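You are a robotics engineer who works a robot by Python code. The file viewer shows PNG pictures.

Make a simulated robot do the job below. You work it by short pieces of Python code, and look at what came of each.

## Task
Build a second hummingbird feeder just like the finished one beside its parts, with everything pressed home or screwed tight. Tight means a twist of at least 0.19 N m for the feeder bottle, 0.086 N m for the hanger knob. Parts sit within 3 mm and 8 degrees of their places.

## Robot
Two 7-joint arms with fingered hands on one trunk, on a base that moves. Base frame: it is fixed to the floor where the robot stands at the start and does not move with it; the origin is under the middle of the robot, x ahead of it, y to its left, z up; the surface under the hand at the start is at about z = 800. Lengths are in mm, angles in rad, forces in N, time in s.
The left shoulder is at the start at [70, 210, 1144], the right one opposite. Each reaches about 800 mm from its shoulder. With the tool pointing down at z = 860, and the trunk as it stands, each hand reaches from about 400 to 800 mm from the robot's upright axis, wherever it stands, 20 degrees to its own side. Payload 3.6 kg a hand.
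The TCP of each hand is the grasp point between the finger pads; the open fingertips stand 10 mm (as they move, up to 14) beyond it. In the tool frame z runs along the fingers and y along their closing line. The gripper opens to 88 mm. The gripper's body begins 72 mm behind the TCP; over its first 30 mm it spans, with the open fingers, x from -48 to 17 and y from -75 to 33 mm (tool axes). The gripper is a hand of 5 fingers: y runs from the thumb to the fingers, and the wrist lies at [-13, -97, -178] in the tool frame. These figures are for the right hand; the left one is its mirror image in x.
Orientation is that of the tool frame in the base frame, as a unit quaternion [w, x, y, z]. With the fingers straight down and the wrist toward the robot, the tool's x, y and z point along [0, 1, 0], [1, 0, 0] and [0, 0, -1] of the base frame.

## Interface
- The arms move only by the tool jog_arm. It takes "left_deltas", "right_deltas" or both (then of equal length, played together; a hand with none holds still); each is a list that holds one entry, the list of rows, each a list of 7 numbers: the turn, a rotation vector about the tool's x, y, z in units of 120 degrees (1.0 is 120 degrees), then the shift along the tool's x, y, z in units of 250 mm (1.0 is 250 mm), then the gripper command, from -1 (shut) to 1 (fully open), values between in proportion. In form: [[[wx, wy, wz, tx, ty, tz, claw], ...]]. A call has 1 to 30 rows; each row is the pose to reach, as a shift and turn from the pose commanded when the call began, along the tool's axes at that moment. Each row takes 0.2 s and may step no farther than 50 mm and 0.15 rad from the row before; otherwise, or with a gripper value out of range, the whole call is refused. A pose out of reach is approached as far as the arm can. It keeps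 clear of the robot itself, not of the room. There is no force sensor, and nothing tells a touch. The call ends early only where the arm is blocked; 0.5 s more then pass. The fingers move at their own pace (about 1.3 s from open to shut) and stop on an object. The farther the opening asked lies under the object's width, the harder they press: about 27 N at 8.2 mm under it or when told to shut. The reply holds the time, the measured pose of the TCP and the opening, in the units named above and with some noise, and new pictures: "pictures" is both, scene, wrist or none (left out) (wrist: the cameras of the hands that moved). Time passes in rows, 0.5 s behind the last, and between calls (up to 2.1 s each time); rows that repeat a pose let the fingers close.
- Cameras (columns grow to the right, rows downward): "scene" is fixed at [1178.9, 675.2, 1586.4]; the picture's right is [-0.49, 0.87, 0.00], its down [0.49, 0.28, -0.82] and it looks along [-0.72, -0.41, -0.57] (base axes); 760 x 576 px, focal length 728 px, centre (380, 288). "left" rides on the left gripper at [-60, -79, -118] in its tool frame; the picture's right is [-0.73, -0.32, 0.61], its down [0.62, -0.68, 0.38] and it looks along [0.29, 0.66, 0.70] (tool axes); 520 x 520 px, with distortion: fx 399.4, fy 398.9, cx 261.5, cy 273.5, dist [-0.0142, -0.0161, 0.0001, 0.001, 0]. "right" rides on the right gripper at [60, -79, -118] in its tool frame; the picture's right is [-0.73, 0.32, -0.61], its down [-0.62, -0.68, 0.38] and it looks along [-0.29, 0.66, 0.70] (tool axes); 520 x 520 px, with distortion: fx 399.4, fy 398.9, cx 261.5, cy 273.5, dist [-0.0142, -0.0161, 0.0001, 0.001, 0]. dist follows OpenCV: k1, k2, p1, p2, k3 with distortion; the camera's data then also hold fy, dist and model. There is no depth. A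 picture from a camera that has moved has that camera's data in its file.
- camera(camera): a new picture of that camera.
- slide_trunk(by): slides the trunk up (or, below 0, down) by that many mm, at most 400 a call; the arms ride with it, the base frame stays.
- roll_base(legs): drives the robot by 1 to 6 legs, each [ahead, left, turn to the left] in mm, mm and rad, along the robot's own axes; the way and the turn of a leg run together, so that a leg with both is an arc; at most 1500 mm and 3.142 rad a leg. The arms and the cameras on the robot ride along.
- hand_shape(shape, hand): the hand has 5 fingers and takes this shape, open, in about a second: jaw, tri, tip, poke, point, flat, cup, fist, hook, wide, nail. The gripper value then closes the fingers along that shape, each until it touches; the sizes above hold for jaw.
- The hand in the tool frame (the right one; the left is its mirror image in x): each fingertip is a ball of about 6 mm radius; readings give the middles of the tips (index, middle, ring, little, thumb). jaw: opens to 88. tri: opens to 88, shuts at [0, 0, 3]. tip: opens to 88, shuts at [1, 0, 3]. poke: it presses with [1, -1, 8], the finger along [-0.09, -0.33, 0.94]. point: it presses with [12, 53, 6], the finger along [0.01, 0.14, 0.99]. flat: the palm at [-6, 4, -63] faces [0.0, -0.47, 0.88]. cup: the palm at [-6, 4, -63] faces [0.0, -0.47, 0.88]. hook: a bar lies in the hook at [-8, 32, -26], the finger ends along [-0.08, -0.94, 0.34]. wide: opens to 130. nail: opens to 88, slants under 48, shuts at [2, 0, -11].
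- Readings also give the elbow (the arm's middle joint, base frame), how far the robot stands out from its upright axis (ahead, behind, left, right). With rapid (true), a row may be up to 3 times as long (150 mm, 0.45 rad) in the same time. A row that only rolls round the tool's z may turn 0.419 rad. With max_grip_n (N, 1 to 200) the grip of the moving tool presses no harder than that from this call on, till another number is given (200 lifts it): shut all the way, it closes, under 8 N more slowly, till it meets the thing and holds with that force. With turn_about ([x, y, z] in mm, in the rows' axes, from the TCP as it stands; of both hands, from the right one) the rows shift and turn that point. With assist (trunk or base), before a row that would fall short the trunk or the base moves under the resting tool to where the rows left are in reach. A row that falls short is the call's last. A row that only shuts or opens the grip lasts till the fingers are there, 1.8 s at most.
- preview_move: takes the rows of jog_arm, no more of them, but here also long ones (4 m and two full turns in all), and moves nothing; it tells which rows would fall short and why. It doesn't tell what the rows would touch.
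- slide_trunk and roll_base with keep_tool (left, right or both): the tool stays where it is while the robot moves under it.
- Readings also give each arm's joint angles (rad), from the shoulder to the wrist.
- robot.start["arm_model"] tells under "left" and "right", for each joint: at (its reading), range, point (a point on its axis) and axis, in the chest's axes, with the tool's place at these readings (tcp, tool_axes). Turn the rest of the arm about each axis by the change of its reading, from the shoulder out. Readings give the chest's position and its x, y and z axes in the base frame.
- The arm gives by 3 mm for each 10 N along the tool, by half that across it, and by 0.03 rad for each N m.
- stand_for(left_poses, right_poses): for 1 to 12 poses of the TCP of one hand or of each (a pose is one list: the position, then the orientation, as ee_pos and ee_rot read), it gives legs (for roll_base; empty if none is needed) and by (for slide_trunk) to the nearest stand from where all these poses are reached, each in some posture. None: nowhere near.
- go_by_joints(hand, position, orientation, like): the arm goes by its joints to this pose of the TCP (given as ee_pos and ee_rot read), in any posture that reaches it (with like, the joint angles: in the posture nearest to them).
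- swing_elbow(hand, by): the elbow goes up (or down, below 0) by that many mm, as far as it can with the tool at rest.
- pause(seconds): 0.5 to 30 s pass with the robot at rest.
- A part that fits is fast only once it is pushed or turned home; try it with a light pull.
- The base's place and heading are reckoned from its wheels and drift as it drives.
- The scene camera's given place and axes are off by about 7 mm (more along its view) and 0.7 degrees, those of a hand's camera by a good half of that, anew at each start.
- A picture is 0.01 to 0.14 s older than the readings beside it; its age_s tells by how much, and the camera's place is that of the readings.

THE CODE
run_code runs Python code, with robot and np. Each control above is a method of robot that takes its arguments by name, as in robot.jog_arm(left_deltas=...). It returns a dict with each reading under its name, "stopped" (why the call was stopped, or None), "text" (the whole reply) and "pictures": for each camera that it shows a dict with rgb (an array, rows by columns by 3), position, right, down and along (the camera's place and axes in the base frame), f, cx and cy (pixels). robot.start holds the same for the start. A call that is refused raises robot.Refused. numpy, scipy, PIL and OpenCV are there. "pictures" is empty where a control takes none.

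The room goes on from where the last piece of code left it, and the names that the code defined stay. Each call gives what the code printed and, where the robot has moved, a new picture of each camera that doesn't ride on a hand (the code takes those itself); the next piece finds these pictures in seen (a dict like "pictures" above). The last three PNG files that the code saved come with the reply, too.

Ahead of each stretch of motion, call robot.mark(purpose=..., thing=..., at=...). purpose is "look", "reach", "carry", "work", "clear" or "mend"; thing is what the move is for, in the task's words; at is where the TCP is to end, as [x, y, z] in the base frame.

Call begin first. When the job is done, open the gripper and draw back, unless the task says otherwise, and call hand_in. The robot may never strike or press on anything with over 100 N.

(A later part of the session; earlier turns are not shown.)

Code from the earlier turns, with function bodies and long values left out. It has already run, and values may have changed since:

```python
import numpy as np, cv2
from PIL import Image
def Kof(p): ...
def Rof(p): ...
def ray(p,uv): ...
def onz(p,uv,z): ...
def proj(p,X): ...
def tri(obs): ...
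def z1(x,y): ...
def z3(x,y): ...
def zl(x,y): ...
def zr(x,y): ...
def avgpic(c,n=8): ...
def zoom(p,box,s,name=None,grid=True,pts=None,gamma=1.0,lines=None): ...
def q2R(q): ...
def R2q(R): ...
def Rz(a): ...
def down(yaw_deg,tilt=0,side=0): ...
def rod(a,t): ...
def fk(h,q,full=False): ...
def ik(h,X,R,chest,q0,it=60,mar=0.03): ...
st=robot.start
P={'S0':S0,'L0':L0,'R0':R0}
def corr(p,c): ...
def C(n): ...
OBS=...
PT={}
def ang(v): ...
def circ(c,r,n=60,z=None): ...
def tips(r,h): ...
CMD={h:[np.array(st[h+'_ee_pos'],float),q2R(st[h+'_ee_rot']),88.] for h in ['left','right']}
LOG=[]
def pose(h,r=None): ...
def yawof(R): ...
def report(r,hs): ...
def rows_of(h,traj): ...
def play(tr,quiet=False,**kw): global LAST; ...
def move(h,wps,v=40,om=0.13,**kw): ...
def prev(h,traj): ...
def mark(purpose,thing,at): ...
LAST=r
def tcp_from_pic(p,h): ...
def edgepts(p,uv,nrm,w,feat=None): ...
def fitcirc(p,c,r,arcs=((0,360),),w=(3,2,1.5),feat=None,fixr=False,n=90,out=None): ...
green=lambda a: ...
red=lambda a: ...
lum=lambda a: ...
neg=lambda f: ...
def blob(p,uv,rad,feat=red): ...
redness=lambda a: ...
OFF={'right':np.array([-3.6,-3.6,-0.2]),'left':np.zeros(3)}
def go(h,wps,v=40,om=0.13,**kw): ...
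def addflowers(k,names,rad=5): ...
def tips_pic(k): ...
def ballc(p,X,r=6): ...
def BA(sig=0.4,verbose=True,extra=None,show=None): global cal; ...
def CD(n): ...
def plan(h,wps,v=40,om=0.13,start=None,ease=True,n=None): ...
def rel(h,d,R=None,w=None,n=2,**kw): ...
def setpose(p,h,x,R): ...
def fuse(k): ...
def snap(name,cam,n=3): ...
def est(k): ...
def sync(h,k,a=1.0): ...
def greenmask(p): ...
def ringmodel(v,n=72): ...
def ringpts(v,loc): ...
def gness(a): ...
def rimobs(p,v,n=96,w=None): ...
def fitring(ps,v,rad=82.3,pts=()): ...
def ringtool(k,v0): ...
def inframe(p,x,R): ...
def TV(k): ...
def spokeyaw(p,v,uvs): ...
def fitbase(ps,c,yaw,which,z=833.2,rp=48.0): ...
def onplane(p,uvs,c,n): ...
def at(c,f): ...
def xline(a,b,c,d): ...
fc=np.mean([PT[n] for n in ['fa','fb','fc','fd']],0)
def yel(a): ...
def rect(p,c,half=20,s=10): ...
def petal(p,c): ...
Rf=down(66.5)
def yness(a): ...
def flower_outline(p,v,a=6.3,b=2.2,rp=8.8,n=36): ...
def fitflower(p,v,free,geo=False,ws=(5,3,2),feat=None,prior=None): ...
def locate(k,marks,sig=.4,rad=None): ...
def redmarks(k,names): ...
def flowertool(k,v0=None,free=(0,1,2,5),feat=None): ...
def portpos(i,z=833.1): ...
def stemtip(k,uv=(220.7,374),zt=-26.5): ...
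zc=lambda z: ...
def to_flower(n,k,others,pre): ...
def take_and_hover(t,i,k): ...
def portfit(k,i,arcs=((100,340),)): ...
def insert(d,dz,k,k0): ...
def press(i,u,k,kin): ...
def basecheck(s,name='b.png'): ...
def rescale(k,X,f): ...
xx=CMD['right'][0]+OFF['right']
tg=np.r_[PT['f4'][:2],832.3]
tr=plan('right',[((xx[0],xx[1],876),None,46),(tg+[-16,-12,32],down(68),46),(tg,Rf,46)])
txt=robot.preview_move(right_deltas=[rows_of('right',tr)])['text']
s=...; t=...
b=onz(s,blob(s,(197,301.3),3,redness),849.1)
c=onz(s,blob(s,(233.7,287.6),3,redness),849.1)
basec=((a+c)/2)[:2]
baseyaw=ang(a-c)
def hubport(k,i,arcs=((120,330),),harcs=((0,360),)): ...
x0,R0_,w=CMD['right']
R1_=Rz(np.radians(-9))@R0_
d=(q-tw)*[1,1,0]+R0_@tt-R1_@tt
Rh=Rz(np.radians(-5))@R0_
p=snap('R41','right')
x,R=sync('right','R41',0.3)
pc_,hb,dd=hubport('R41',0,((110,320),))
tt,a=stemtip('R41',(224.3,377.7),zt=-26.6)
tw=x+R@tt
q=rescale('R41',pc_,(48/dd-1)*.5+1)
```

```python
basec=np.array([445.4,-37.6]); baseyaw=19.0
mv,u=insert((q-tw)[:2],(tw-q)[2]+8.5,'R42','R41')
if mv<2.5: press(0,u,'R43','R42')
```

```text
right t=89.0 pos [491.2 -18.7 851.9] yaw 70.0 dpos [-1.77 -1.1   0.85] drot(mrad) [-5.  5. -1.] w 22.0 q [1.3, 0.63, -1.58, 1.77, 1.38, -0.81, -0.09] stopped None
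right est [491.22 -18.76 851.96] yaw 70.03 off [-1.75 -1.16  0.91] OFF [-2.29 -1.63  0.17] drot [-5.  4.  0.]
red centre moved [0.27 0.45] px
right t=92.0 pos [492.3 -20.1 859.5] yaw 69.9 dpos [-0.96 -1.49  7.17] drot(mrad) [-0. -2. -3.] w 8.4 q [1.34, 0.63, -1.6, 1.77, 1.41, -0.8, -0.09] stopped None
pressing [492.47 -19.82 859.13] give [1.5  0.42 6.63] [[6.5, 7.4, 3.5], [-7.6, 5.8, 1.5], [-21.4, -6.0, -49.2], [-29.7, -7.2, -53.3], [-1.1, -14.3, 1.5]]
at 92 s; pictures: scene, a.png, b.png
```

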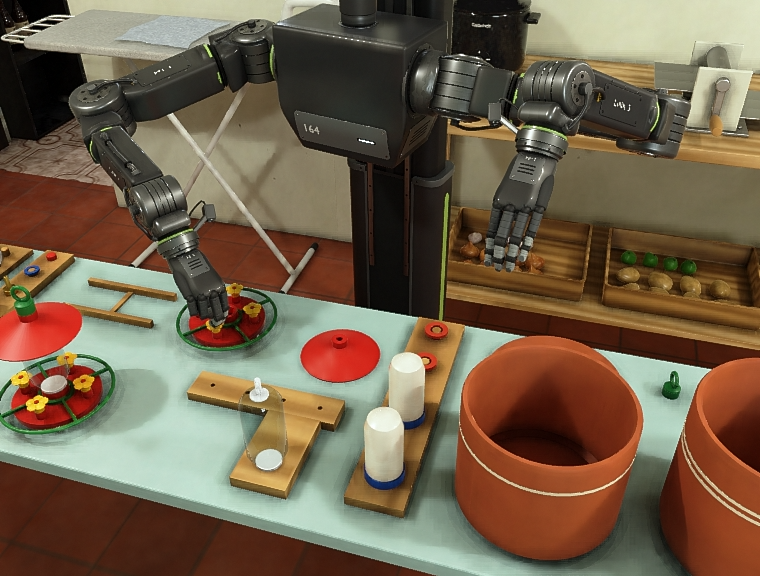

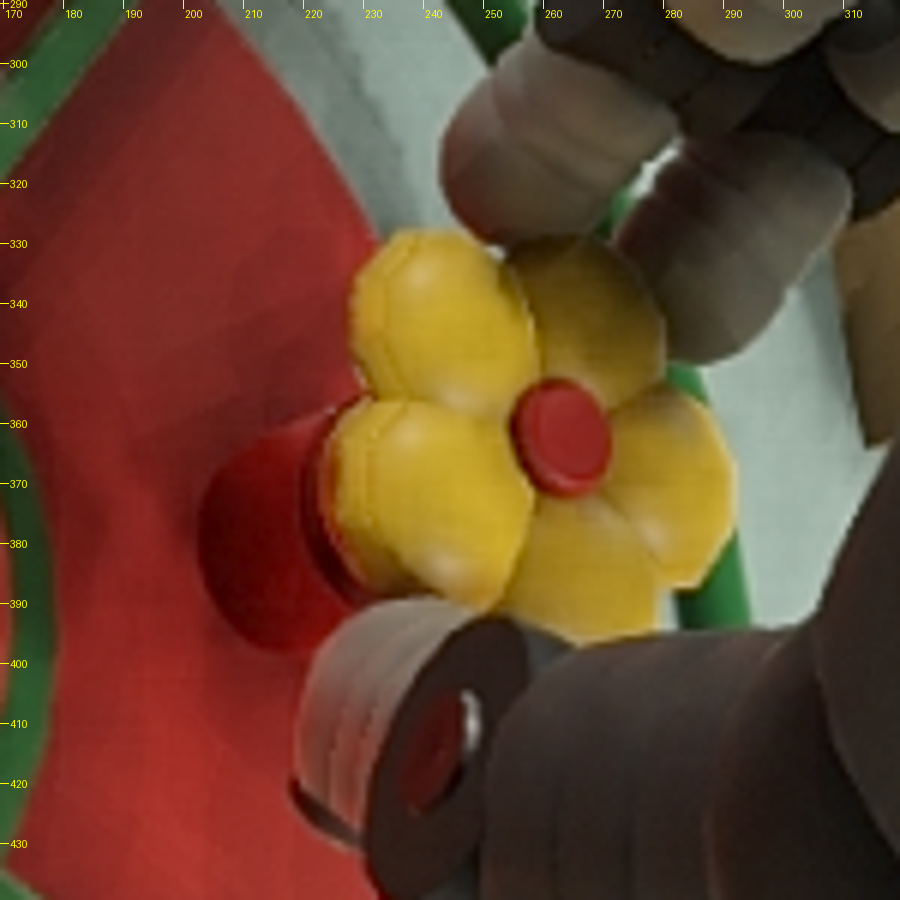

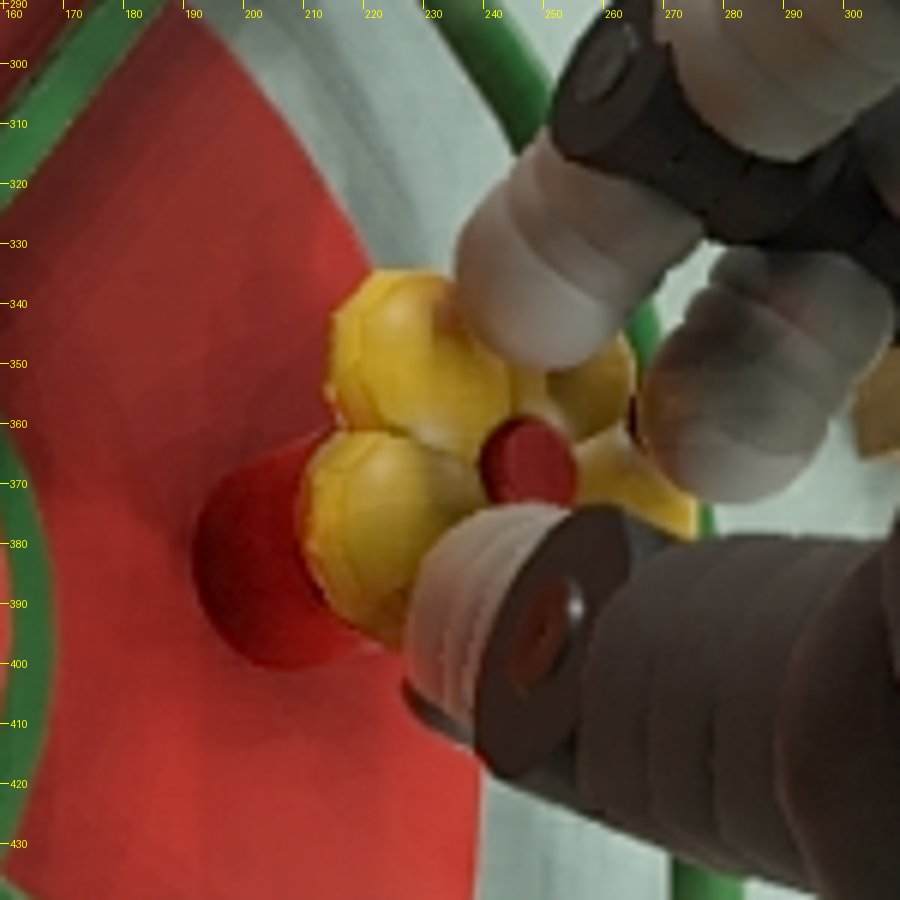

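```python
xx=CMD['right'][0]+OFF['right']; park=np.array([515,-255,945.])
mark('clear','flower',park)
r=go('right',[((xx[0],xx[1],868),None,3),((xx[0]+6,xx[1]-25,895),down(74),70),(park,down(100),70)],v=[12,25,42])
p=snap('R44','right',6); s=snap('S44','scene',10); sync('right','R44',.5)
zoom(p,(0,0,520,520),2,'a.png',gamma=.8); basecheck(s)
```

```text
right t=95.3 pos [ 513.7 -251.6  944.1] yaw 99.8 dpos [-3.59  1.77 -0.73] drot(mrad) [ 2.  4. -4.] w 70.3 q [1.54, 0.97, -1.58, 1.42, 2.19, -1.37, -1.36] stopped None
right est [ 514.21 -251.86  944.29] yaw 99.73 off [-3.08  1.51 -0.54] OFF [-2.69 -0.06 -0.18] drot [ 1.  5. -5.]
at 95 s; pictures: scene, a.png, b.png
```

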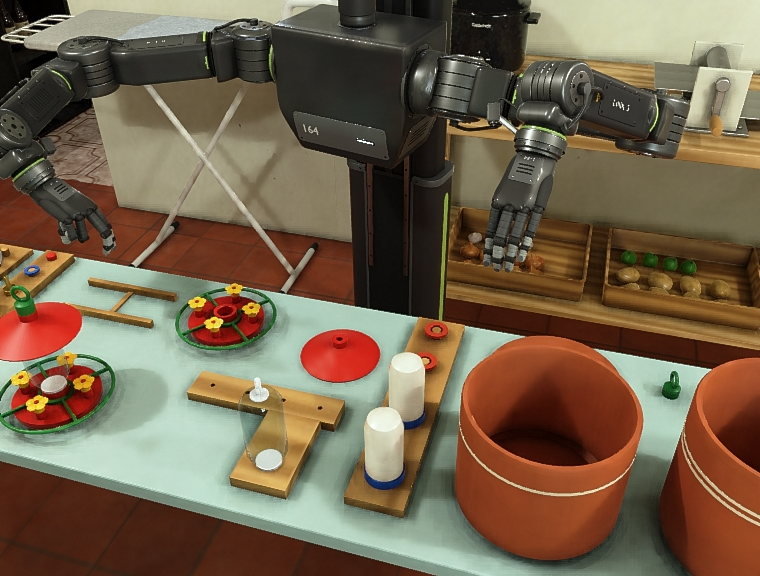

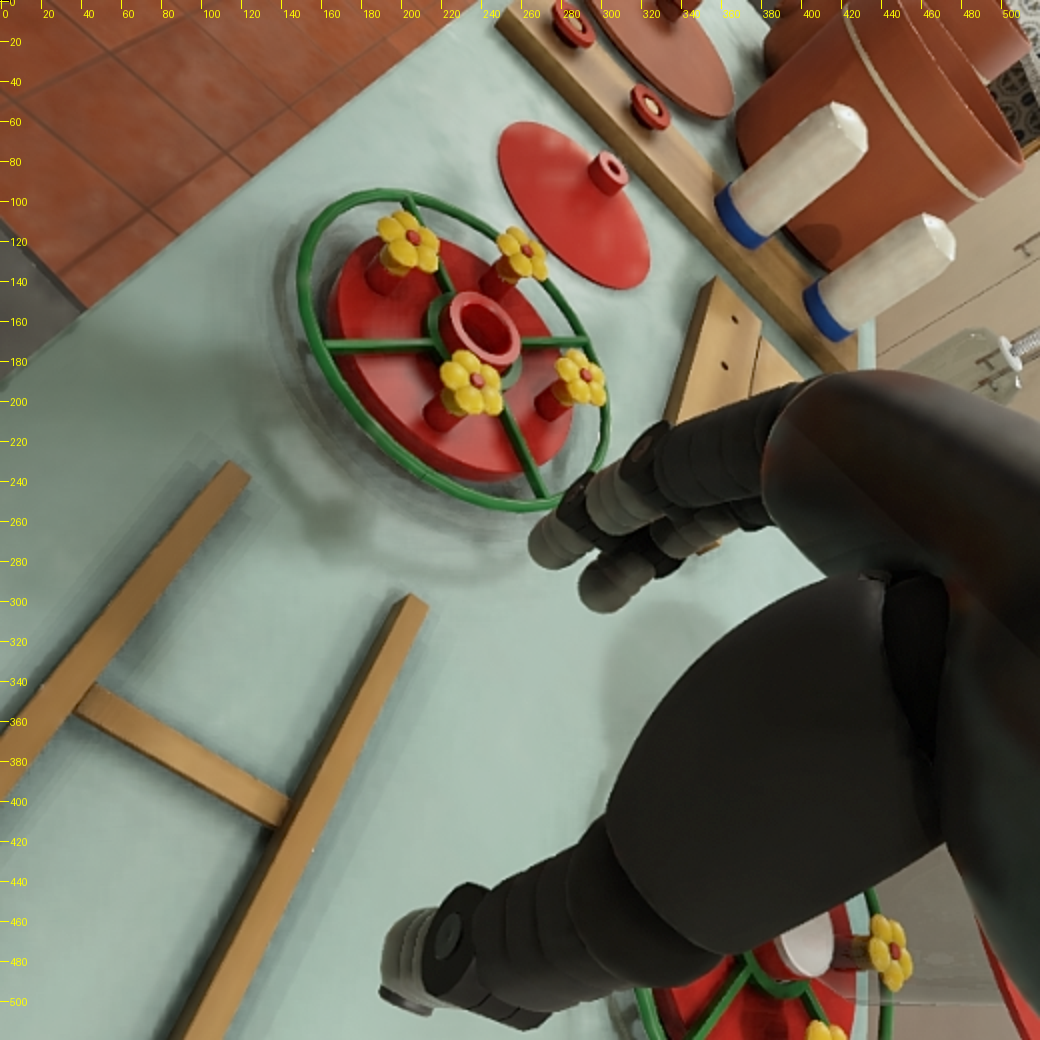

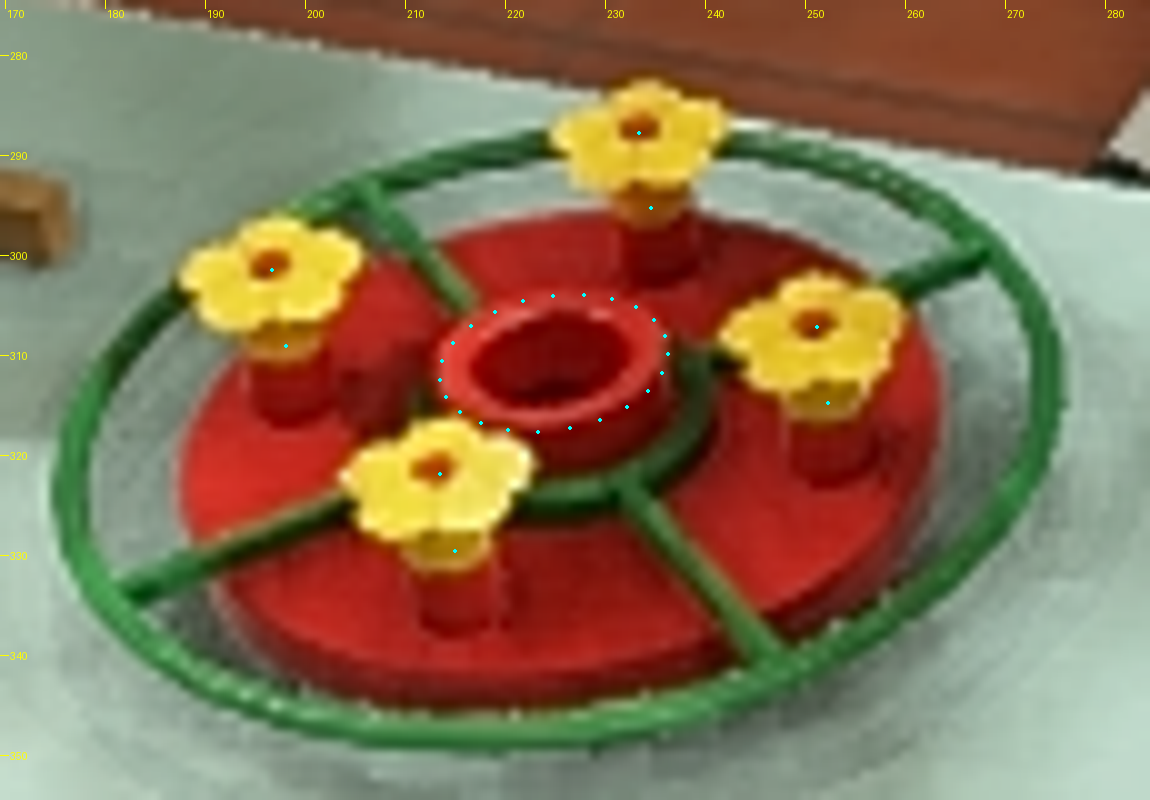

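```python
k='R44'; p=C(k); s=C('S44')
W=Image.new('RGB',(1600,1300)); W.paste(zoom(p,(145,85,315,260),7,gamma=.75),(0,0)); W.paste(zoom(p,(100,220,140,260),10),(1200,0)); W.paste(zoom(p,(190,285,230,325),10),(1200,400)); W.paste(zoom(p,(480,155,520,205),10),(1200,800)); W.save('a.png')
OBS['rl1'][k]=(214.5,302.7); OBS['rl2'][k]=(205.3,296.5); OBS['rooft'][k]=tuple(blob(p,(306.5,84),3,neg(lum))); OBS['bt6'][k]=(357.8,138.3)
for i in range(4):
    X=portpos(i,849.1); OBS['n%d'%i]={k:tuple(blob(p,blob(p,proj(p,X),6,redness),5,redness)),'S0':tuple(blob(s,blob(s,proj(s,X),3,redness),3,redness))}
OBS['nhub']={k:tuple(fitcirc(p,np.r_[basec,835.6],19,w=(3,2,1.5))[2])}
BA(show=['n0','n1','n2','n3','fa','fb','fc','fd','rooft','btop','neck'])
pd=CD(k); N=np.array([PT['n%d'%i] for i in range(4)]); c=N.mean(0); print(c,[(round(np.linalg.norm((a-c)[:2]),2),round(ang(a-c),1)) for a in N])
print('hub',onz(pd,OBS['nhub'][k],835.6))
v,n,e=fitring([pd,s],np.r_[c[:2],823,0,0,0]); print('ring',v[:3],np.degrees(v[3:5]),[round(ang(a-v[:3]),1) for a in onz(pd,[(203,99),(160,172.5),(272.5,249.5),(295,170.5)],824.5)])
```

```text
S0 rms 0.25 worst fc 0.72 
L0 rms 0.24 worst bt2 0.43 [-0.    0.13 -0.41 -0.24  0.   -0.08]
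R0 rms 0.28 worst sp2 0.99 [ 1.29 -0.21  0.18  0.04  0.32 -0.42]
R1 rms 0.26 worst sp1 0.68 [-1.36 -0.17 -0.78 -0.04 -0.13  0.15]
R2 rms 0.26 worst sp2 0.82 [ 0.86 -1.33 -0.02  0.76  0.11  0.38]
R6 rms 0.16 worst rtop2 0.26 [-0.93  0.62  1.27 -0.3  -0.61  0.12]
R7 rms 0.23 worst f4 0.67 [ 0.25  1.03 -2.   -0.67 -0.89  0.09]
R19 rms 0.14 worst f4 0.36 [-0.26  1.89  0.72 -0.22 -0.34  0.06]
R44 rms 0.22 worst rl1 0.56 [-1.7  -0.99  0.79  0.11  0.04 -0.4 ]
tips R1 [[0.1, 3.8], [-0.0, -1.1], [-0.1, 0.6]]
tips R2 [[-0.4, 2.5], [-0.6, 2.0], [-1.9, 0.7]]
tips R7 [[1.3, -0.1], [-0.5, -0.7]]
tips R19 [[3.3, -0.4], [-0.4, -1.1]]
tips R0 [[-1.0, 3.6], [-0.2, -1.2], [0.0, 0.9], [2.9, -3.5]]
tips L0 [[0.5, 0.4], [-0.6, -1.5], [0.8, 2.1], [0.7, -1.1]]
scene tips [[0.0, -0.2], [1.2, -1.9], [-0.5, 1.0], [0.4, -0.4], [0.3, -1.4], [0.7, -0.3], [-0.1, 0.9], [0.3, -0.4], [0.4, -0.3], [0.7, -0.3]]
scene [ 19.46  -0.62 -12.58   3.13  -4.15  13.69] +- [1.95 1.88 1.34 2.   2.   1.84]
left [ 1.5  -1.08 -2.87 -1.34  2.4  -3.32] +- [3.29 3.24 3.23 0.83 0.86 1.42]
right [ 0.37  3.81  1.75 -2.22 -1.7   8.36] +- [1.83 1.73 1.69 0.39 0.42 0.53]
fa [ 691.4  -102.48  849.15] [0.6  0.55 0.61]
fb [ 754.69 -126.92  849.09] [0.68 0.64 0.62]
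fc [ 666.48 -165.44  849.25] [0.59 0.51 0.61]
neck [662.47 209.94 820.56] [0.77 0.58 0.69]
btop [662.38 209.76 941.55] [0.76 0.63 0.63]
fd [ 730.12 -190.23  849.15] [0.71 0.61 0.62]
rooft [415.45 169.9  835.27] [0.68 0.81 0.69]
n0 [489.99 -23.79 849.15] [0.54 0.71 0.67]
n1 [429.58   6.66 849.14] [0.57 0.75 0.7 ]
n2 [399.07 -54.18 849.08] [0.54 0.75 0.73]
n3 [459.94 -84.73 848.66] [0.49 0.7  0.71]
[444.64 -39.01 849.01] [(np.float64(47.83), np.float64(18.6)), (np.float64(48.09), np.float64(108.2)), (np.float64(48.04), np.float64(-161.6)), (np.float64(48.21), np.float64(-71.5))]
hub [444.53 -38.43 835.6 ]
ring [445.45 -37.4  822.65] [-0.24 -0.  ] [np.float64(155.3), np.float64(-115.4), np.float64(-26.2), np.float64(63.9)]
at 95 s; pictures: a.png
```

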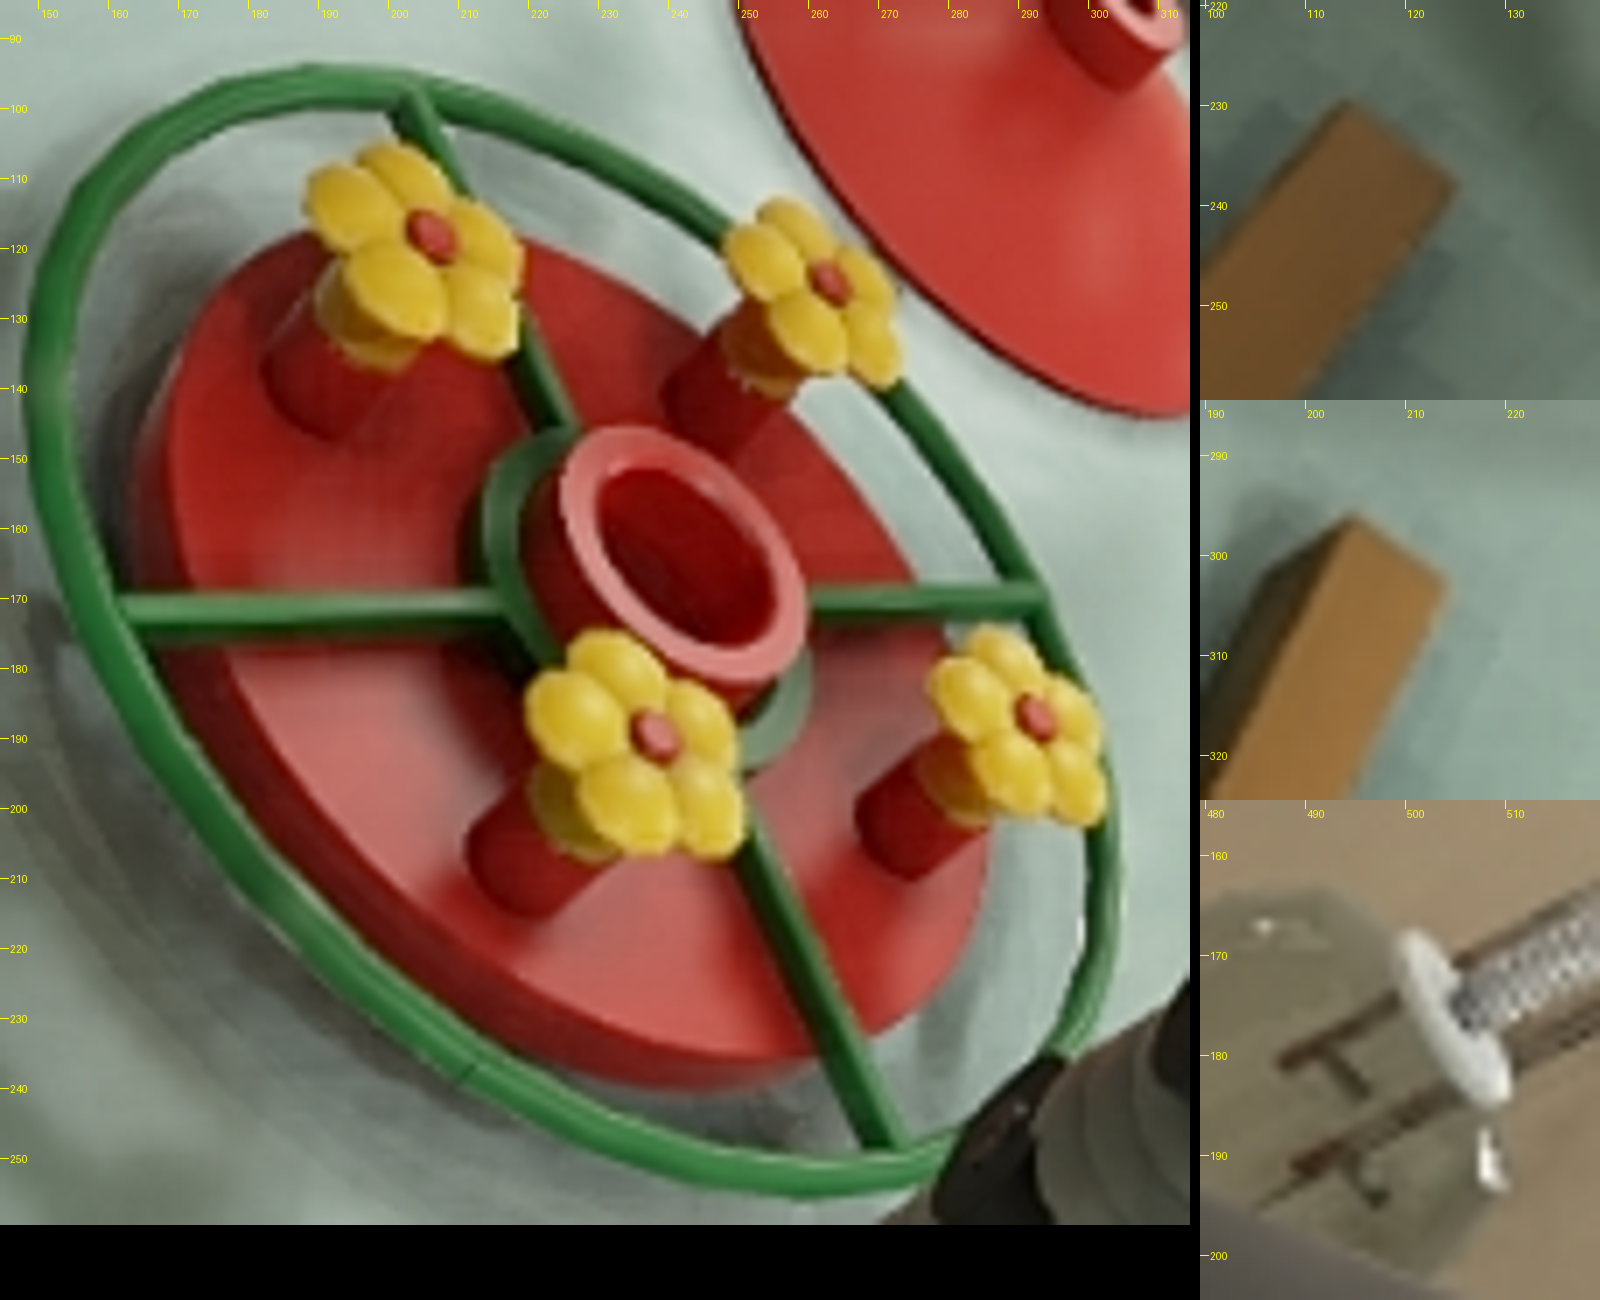

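```python
basec=np.array([444.6,-38.7]); baseyaw=18.4
botc=np.array([662.4,209.9])
def profile(p,c,uvs):
    o=p['position']; out=[]
    for d in ray(p,uvs):
        t=((c-o[:2])@d[:2])/(d[:2]@d[:2]); X=o+t*d; out.append((round(np.linalg.norm(X[:2]-c),1),round(X[2],1)))
    return out
print(profile(CD('R19'),botc,[(462,11.5),(438,18),(380,71),(321,123),(507,79),(493,100),(430,143),(365,187),(481,20),(506,57),(505,21),(512,35)]))
print(profile(CD('L0'),botc,[(391.5,37),(450,9),(420,102),(472.5,78),(432,80)]))
print('stud top',profile(C('S0'),botc,[(256.7,378.5)]))
print('fin',profile(CD('R1'),fc[:2],[(347,21),(370,50),(329,40),(352,68),(318.5,53),(339,79),(375.5,19),(396.5,12),(354,20),(361,21),(388,16),(256,14.5),(350,161)]))
print('pot rim',tri([(C('S0'),np.array((560,466))),]+[(CD('L0'),np.array((222,218)))]))
pc1=onz(C('S0'),(551,408),980)
for z in (960,980,1000): 
    a=fitcirc(C('S0'),onz(C('S0'),(551,408),z),125,w=(8,4,2)); print(z,a[:2])
zoom(CD('L0'),(0,0,520,520),2,'a.png',pts=np.vstack([proj(CD('L0'),circ(*fitcirc(C('S0'),onz(C('S0'),(551,408),z),125,w=(8,4,2))[:2],n=120)) for z in (980,)]))
CMD['left']=[np.array(st['left_ee_pos'],float),q2R(st['left_ee_rot']),88.]
tr=plan('left',[((560,290,1040),down(0),88),((662,210,1010),down(0),88),((662,210,915),down(0),88),((662,210,960),down(0),88),((445,-39,960),down(-10),88),((445,-39,935),down(-10),88),((445,-39,935),down(-150),88)])
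prev('left',tr); print(LAST['text'])
```

```text
[(np.float64(21.1), np.float64(937.3)), (np.float64(26.8), np.float64(927.0)), (np.float64(26.4), np.float64(888.0)), (np.float64(27.0), np.float64(838.5)), (np.float64(21.5), np.float64(937.0)), (np.float64(26.5), np.float64(926.6)), (np.float64(26.7), np.float64(887.6)), (np.float64(26.7), np.float64(836.7)), (np.float64(11.5), np.float64(941.8)), (np.float64(11.7), np.float64(941.8)), (np.float64(3.4), np.float64(949.8)), (np.float64(4.4), np.float64(949.0))]
[(np.float64(26.0), np.float64(933.7)), (np.float64(27.9), np.float64(926.1)), (np.float64(28.6), np.float64(842.3)), (np.float64(27.2), np.float64(837.5)), (np.float64(8.9), np.float64(860.5))]
stud top [(np.float64(0.0), np.float64(967.4))]
fin [(np.float64(12.4), np.float64(991.3)), (np.float64(11.7), np.float64(991.0)), (np.float64(12.6), np.float64(974.9)), (np.float64(11.9), np.float64(974.7)), (np.float64(11.9), np.float64(963.8)), (np.float64(11.1), np.float64(962.9)), (np.float64(0.1), np.float64(1005.1)), (np.float64(6.1), np.float64(1016.8)), (np.float64(9.5), np.float64(994.9)), (np.float64(5.8), np.float64(997.7)), (np.float64(4.2), np.float64(1011.7)), (np.float64(60.6), np.float64(953.0)), (np.float64(62.7), np.float64(933.8))]
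pot rim (array([619.39, 526.75, 948.77]), [array([-49.5,  -5.6]), array([-33.4,  37.8])])
960 (array([526.81, 542.65, 960.  ]), np.float64(132.7063852032959))
980 (array([545.75, 546.81, 980.  ]), np.float64(126.8750015873552))
1000 (array([ 566.35,  550.99, 1000.  ]), np.float64(122.68240371375492))
left hand would fall short: row 8, 11, 12, 13, 14, 15, 16, 17, 18, 19, 20, 21, 22, 23, 24, 25, 26 (row 8: joint 1, 2 at its end (1 is at the shoulder); short by 30.0 mm and 0.0 rad; another posture of the arm reaches the last pose; with assist the robot looks for a place from which the rows are in reach)
left fingertips at the last pose, as now bent (base frame): [[400.0, -60.0, 933.0], [406.0, -73.0, 932.0], [413.0, -85.0, 935.0], [422.0, -95.0, 951.0], [489.0, -15.0, 934.0]]
clock: 95.3
left_ee_pos: [385.9, 417.5, 1073.3]
left_ee_rot: [0.0, 0.707, 0.707, -0.002]
left_grip_width: 87.8
left_shape: jaw
left_fingertips: [[-5.6, 48.4, 1.8], [8.9, 50.2, 2.6], [23.4, 49.9, 0.7], [35.8, 47.8, -15.9], [0.2, -50.1, 1.8]]
left_joint angles: [-1.114, 1.36, 1.588, 2.185, 1.508, -1.412, 0.407]
left_elbow: [36.3, 516.8, 1125.9]
right_ee_pos: [513.7, -251.6, 944.1]
right_ee_rot: [-0.002, -0.085, 0.996, 0.001]
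right_grip_width: 70.3
right_shape: tri
right_fingertips: [[7.8, 41.4, 2.5], [-7.2, 41.5, 2.5], [-21.6, -5.7, -46.7], [-30.1, -6.8, -52.4], [-0.2, -41.3, 2.3]]
right_joint angles: [1.543, 0.97, -1.581, 1.422, 2.194, -1.374, -1.365]
right_elbow: [267.6, -445.8, 1133.5]
right joints allow a turn about the tool's z of: [3.316, -0.175]
trunk travel left (down, up): [-675.0, 265.0]
robot x, y, heading: [1.0, 1.5, -0.003]
stands out: [593.0, 267.0, 578.0, 509.0]
chest position: [2.8, 0.4, 1137.7]
chest axes: [[1.0, 0.0, -0.0021], [0.0, 1.0, -0.0004], [0.0021, 0.0004, 1.0]]
at 95 s; pictures: scene, a.png
```

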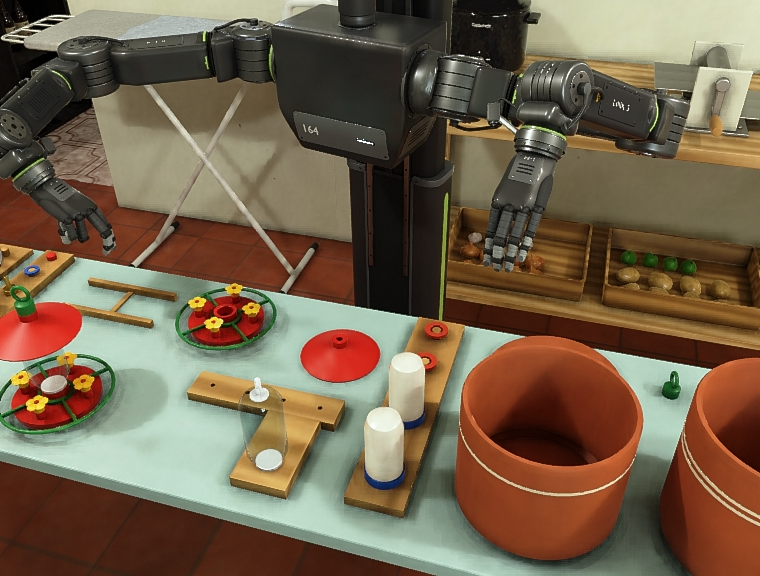

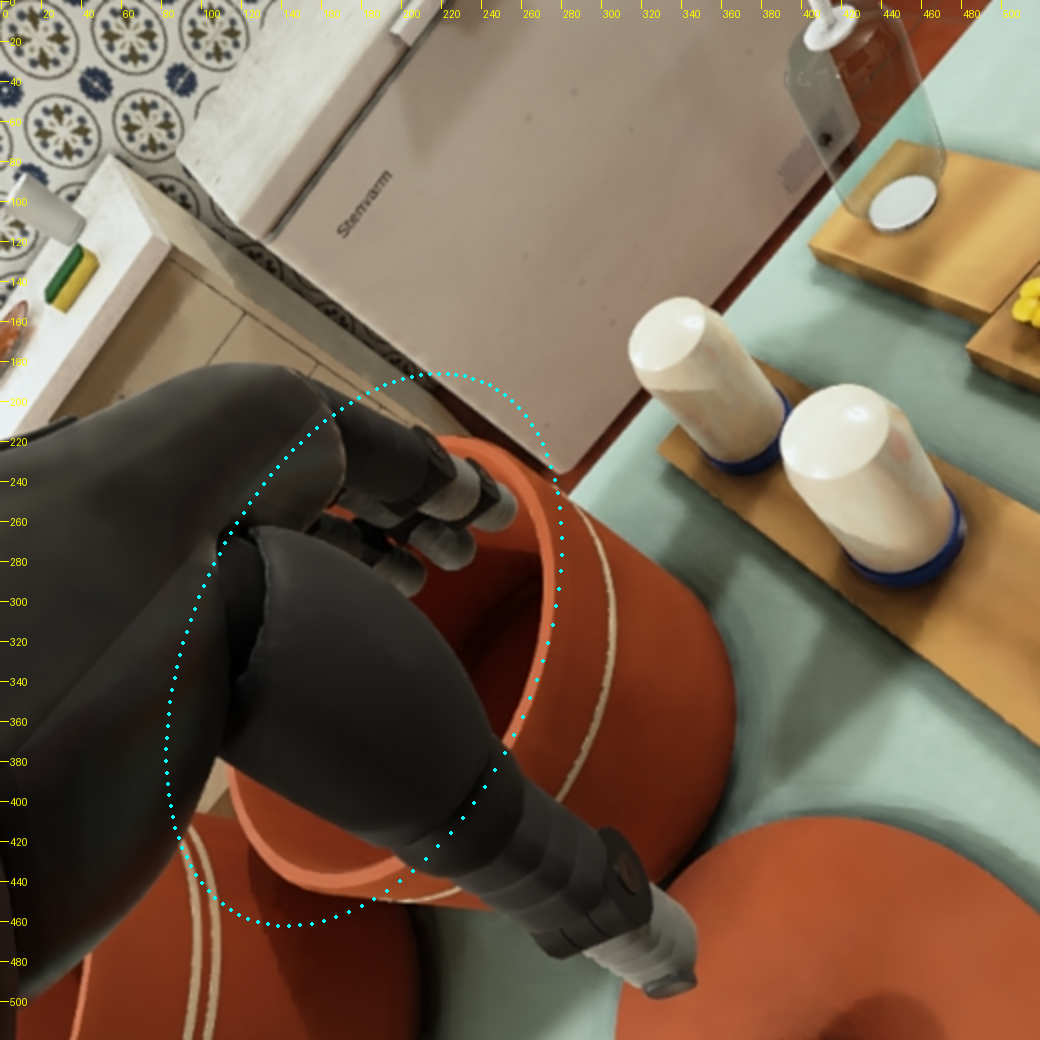

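```python
chest0=np.array(LAST['chest position'])
X=np.array([635,215,1030.]); q,e=ik('left',X,down(10),chest0,[1.67,0.68,-1.88,1.41,1.17,-0.89,0.94],200); print(q,e)
q0=np.array(LAST['left_joint angles'])
for f in np.linspace(0,1,9):
    x,R,Pj,A=fk('left',q0+(q-q0)*f,True); print(round(f,2),(x+chest0).round(0),'elbow',(Pj[3]+chest0).round(0),'z',R[:,2].round(2))
for z in (940,1000):
    qq,e=ik('left',np.r_[basec,z],down(-40),chest0,q,200); out=[]
    for sgn in (-1,1):
        q1=qq;y=-40
        while abs(y+40)<200:
            q2,e2=ik('left',np.r_[basec,z],down(y+sgn*10),chest0,q1,mar=.1)
            if e2>3e-3: break
            q1=q2;y+=sgn*10
        out.append((y,np.round(q1,2).tolist()))
    print(z,out)
```

```text
[ 1.89  0.73 -1.83  1.53  1.26 -1.18  1.06] 1.2687490851194355e-05
0.0 [ 383.  415. 1073.] elbow [  38.  515. 1123.] z [ 0.  0. -1.]
0.12 [ 395.  430. 1039.] elbow [  37.  511. 1085.] z [ 0.01 -0.19 -0.98]
0.25 [ 421.  415. 1000.] elbow [  58.  502. 1045.] z [ 0.01 -0.38 -0.92]
0.38 [461. 370. 970.] elbow [ 100.  490. 1014.] z [-0.02 -0.53 -0.85]
0.5 [504. 304. 957.] elbow [ 157.  473. 1004.] z [-0.09 -0.59 -0.8 ]
0.62 [540. 234. 958.] elbow [ 218.  453. 1021.] z [-0.15 -0.57 -0.81]
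0.75 [570. 183. 968.] elbow [ 270.  432. 1065.] z [-0.18 -0.45 -0.87]
0.88 [600. 172. 986.] elbow [ 303.  411. 1130.] z [-0.13 -0.25 -0.96]
1.0 [ 635.  215. 1030.] elbow [ 308.  392. 1209.] z [ 0. -0. -1.]
940 [(-150, [1.82, 0.14, -2.03, 1.31, 2.61, -1.31, -1.77]), (50, [2.22, -0.23, -2.24, 1.71, 1.82, -1.31, 2.53])]
1000 [(-140, [1.87, 0.24, -1.88, 1.38, 2.56, -1.31, -1.52]), (50, [2.4, -0.22, -2.22, 1.71, 1.98, -1.31, 2.39])]
at 95 s; pictures: none, as the robot has not moved
```

```python
mark('reach','feeder bottle',(662.4,209.9,923))
r=robot.hand_shape(shape='tri',hand='left'); LAST=r
X=np.array([635,215,1040.]); q,e=ik('left',X,down(10),chest0,q,200)
try:
    r=robot.go_by_joints(hand='left',position=X.tolist(),orientation=[float(a) for a in R2q(down(10))],like=[float(a) for a in q]); LAST=r; LOG.append(r)
    CMD['left']=[X,down(10),88.]; print(r['text']); report(r,['left','right'])
    p=snap('L1','left'); zoom(p,(0,0,520,520),2,'a.png',gamma=.85,pts=proj(p,[PT[n] for n in ['bt1','bt2','bt3','bt4','bt5','bt6','neck','btop']]))
except robot.Refused as ex: print('refused',ex)
```

```text
clock: 101.3
left_ee_pos: [634.8, 214.7, 1039.1]
left_ee_rot: [-0.001, 0.644, 0.765, -0.001]
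left_grip_width: 86.4
left_shape: tri
left_fingertips: [[-6.9, 48.8, 2.1], [7.1, 49.2, 2.6], [20.4, -5.8, -46.9], [30.2, -7.3, -52.2], [0.2, -50.1, 1.8]]
left_joint angles: [1.85, 0.74, -1.733, 1.536, 1.229, -1.244, 1.037]
left_elbow: [305.8, 397.4, 1203.9]
right_ee_pos: [514.5, -252.3, 945.2]
right_ee_rot: [-0.002, -0.085, 0.996, 0.001]
right_grip_width: 70.3
right_shape: tri
right_fingertips: [[7.8, 41.4, 2.5], [-7.2, 41.5, 2.5], [-21.6, -5.7, -46.7], [-30.1, -6.8, -52.4], [-0.2, -41.3, 2.3]]
right_joint angles: [1.543, 0.974, -1.583, 1.428, 2.194, -1.372, -1.363]
right_elbow: [268.2, -444.9, 1132.3]
trunk travel left (down, up): [-675.0, 265.0]
robot x, y, heading: [1.0, 1.5, -0.003]
stands out: [698.0, 267.0, 466.0, 511.0]
chest position: [3.7, -0.7, 1140.4]
chest axes: [[1.0, 0.0, -0.0032], [0.0, 1.0, 0.0003], [0.0032, -0.0003, 1.0]]
left t=101.3 pos [ 634.8  214.7 1039.1] yaw 9.8 dpos [-0.2 -0.3 -0.9] drot(mrad) [-0.  3. -3.] w 86.4 q [1.85, 0.74, -1.73, 1.54, 1.23, -1.24, 1.04] stopped None
right t=101.3 pos [ 514.5 -252.3  945.2] yaw 99.8 dpos [-2.79  1.07  0.37] drot(mrad) [ 2.  4. -4.] w 70.3 q [1.54, 0.97, -1.58, 1.43, 2.19, -1.37, -1.36] stopped None
at 101 s; pictures: scene, a.png
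```

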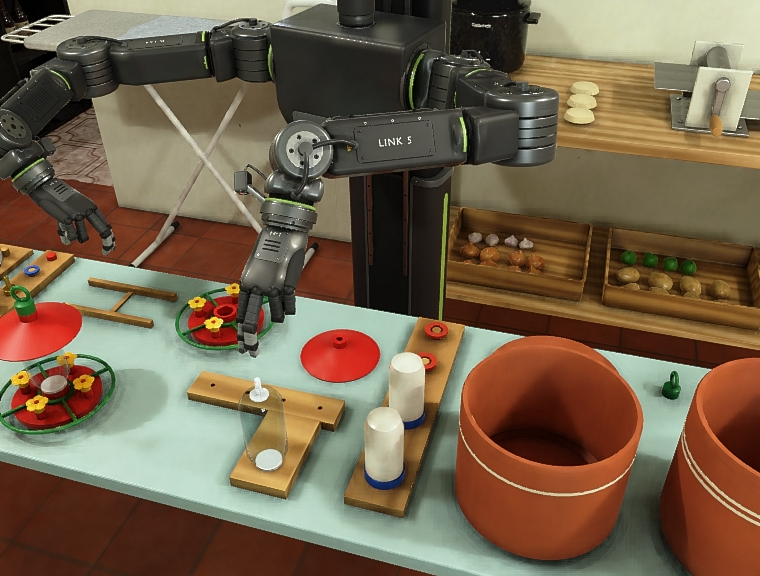

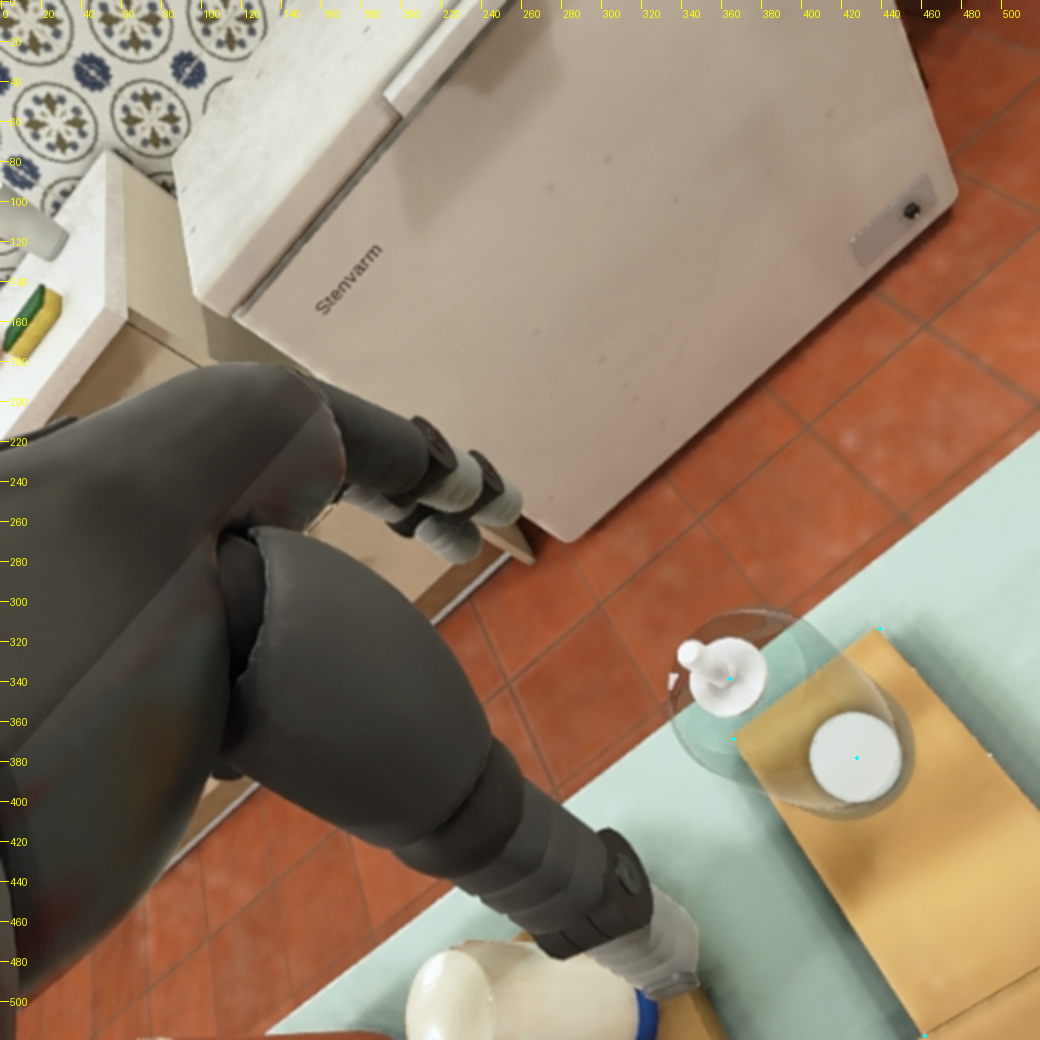

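```python
blue=lambda a:a[...,2]
def botmarks(k,show=None):
    p=C(k); o=[]
    a=fitcirc(p,PT['neck'],18.1,feat=neg(blue),w=(4,2,1.5),out=o); b=fitcirc(p,PT['btop'],11.6,feat=neg(lum),w=(4,2,1.5),out=o); print(k,a,b,sep='\n  ')
    OBS['neck'][k]=tuple(a[2]); OBS['btop'][k]=tuple(b[2]); return np.vstack(o)
o=botmarks('L1'); OBS['bt2']['L1']=(438.8,312.8)
OFF['left']=np.array([0,0,-0.5]); Rb=down(15)
r=go('left',[((660,210.3,990),down(14),80),((662.4,209.9,962),Rb,80)],v=[30,18])
p=snap('L2','left'); o=botmarks('L2'); print(r['left_fingertips'])
zoom(p,(140,200,440,520),4,'a.png',gamma=.85,pts=o)
```

```text
L1
  (array([663.34, 210.59, 820.56]), np.float64(17.970961965606428), array([426.62, 377.64]), np.float64(0.0577332154268273))
  (array([663.59, 210.31, 941.55]), np.float64(12.04526499387773), array([362.86, 337.63]), np.float64(0.07405208194266777))
left t=102.9 pos [661.8 209.7 962.9] yaw 15.0 dpos [-0.6 -0.2  0.4] drot(mrad) [-4.  1. -1.] w 80.9 q [1.72, 0.65, -1.8, 1.42, 1.12, -1.14, 1.17] stopped None
L2
  (array([663.37, 210.6 , 820.56]), np.float64(17.951834645332653), array([398.96, 396.2 ]), np.float64(0.04217225516525325))
  (array([663.56, 210.47, 941.55]), np.float64(11.992600634643283), array([296.47, 348.88]), np.float64(0.06014999903934992))
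[[-6.3, 42.8, 4.7], [6.0, 45.7, 2.7], [20.7, -5.7, -46.1], [31.0, -6.7, -52.5], [-0.5, -47.6, 1.3]]
at 103 s; pictures: scene, a.png
```

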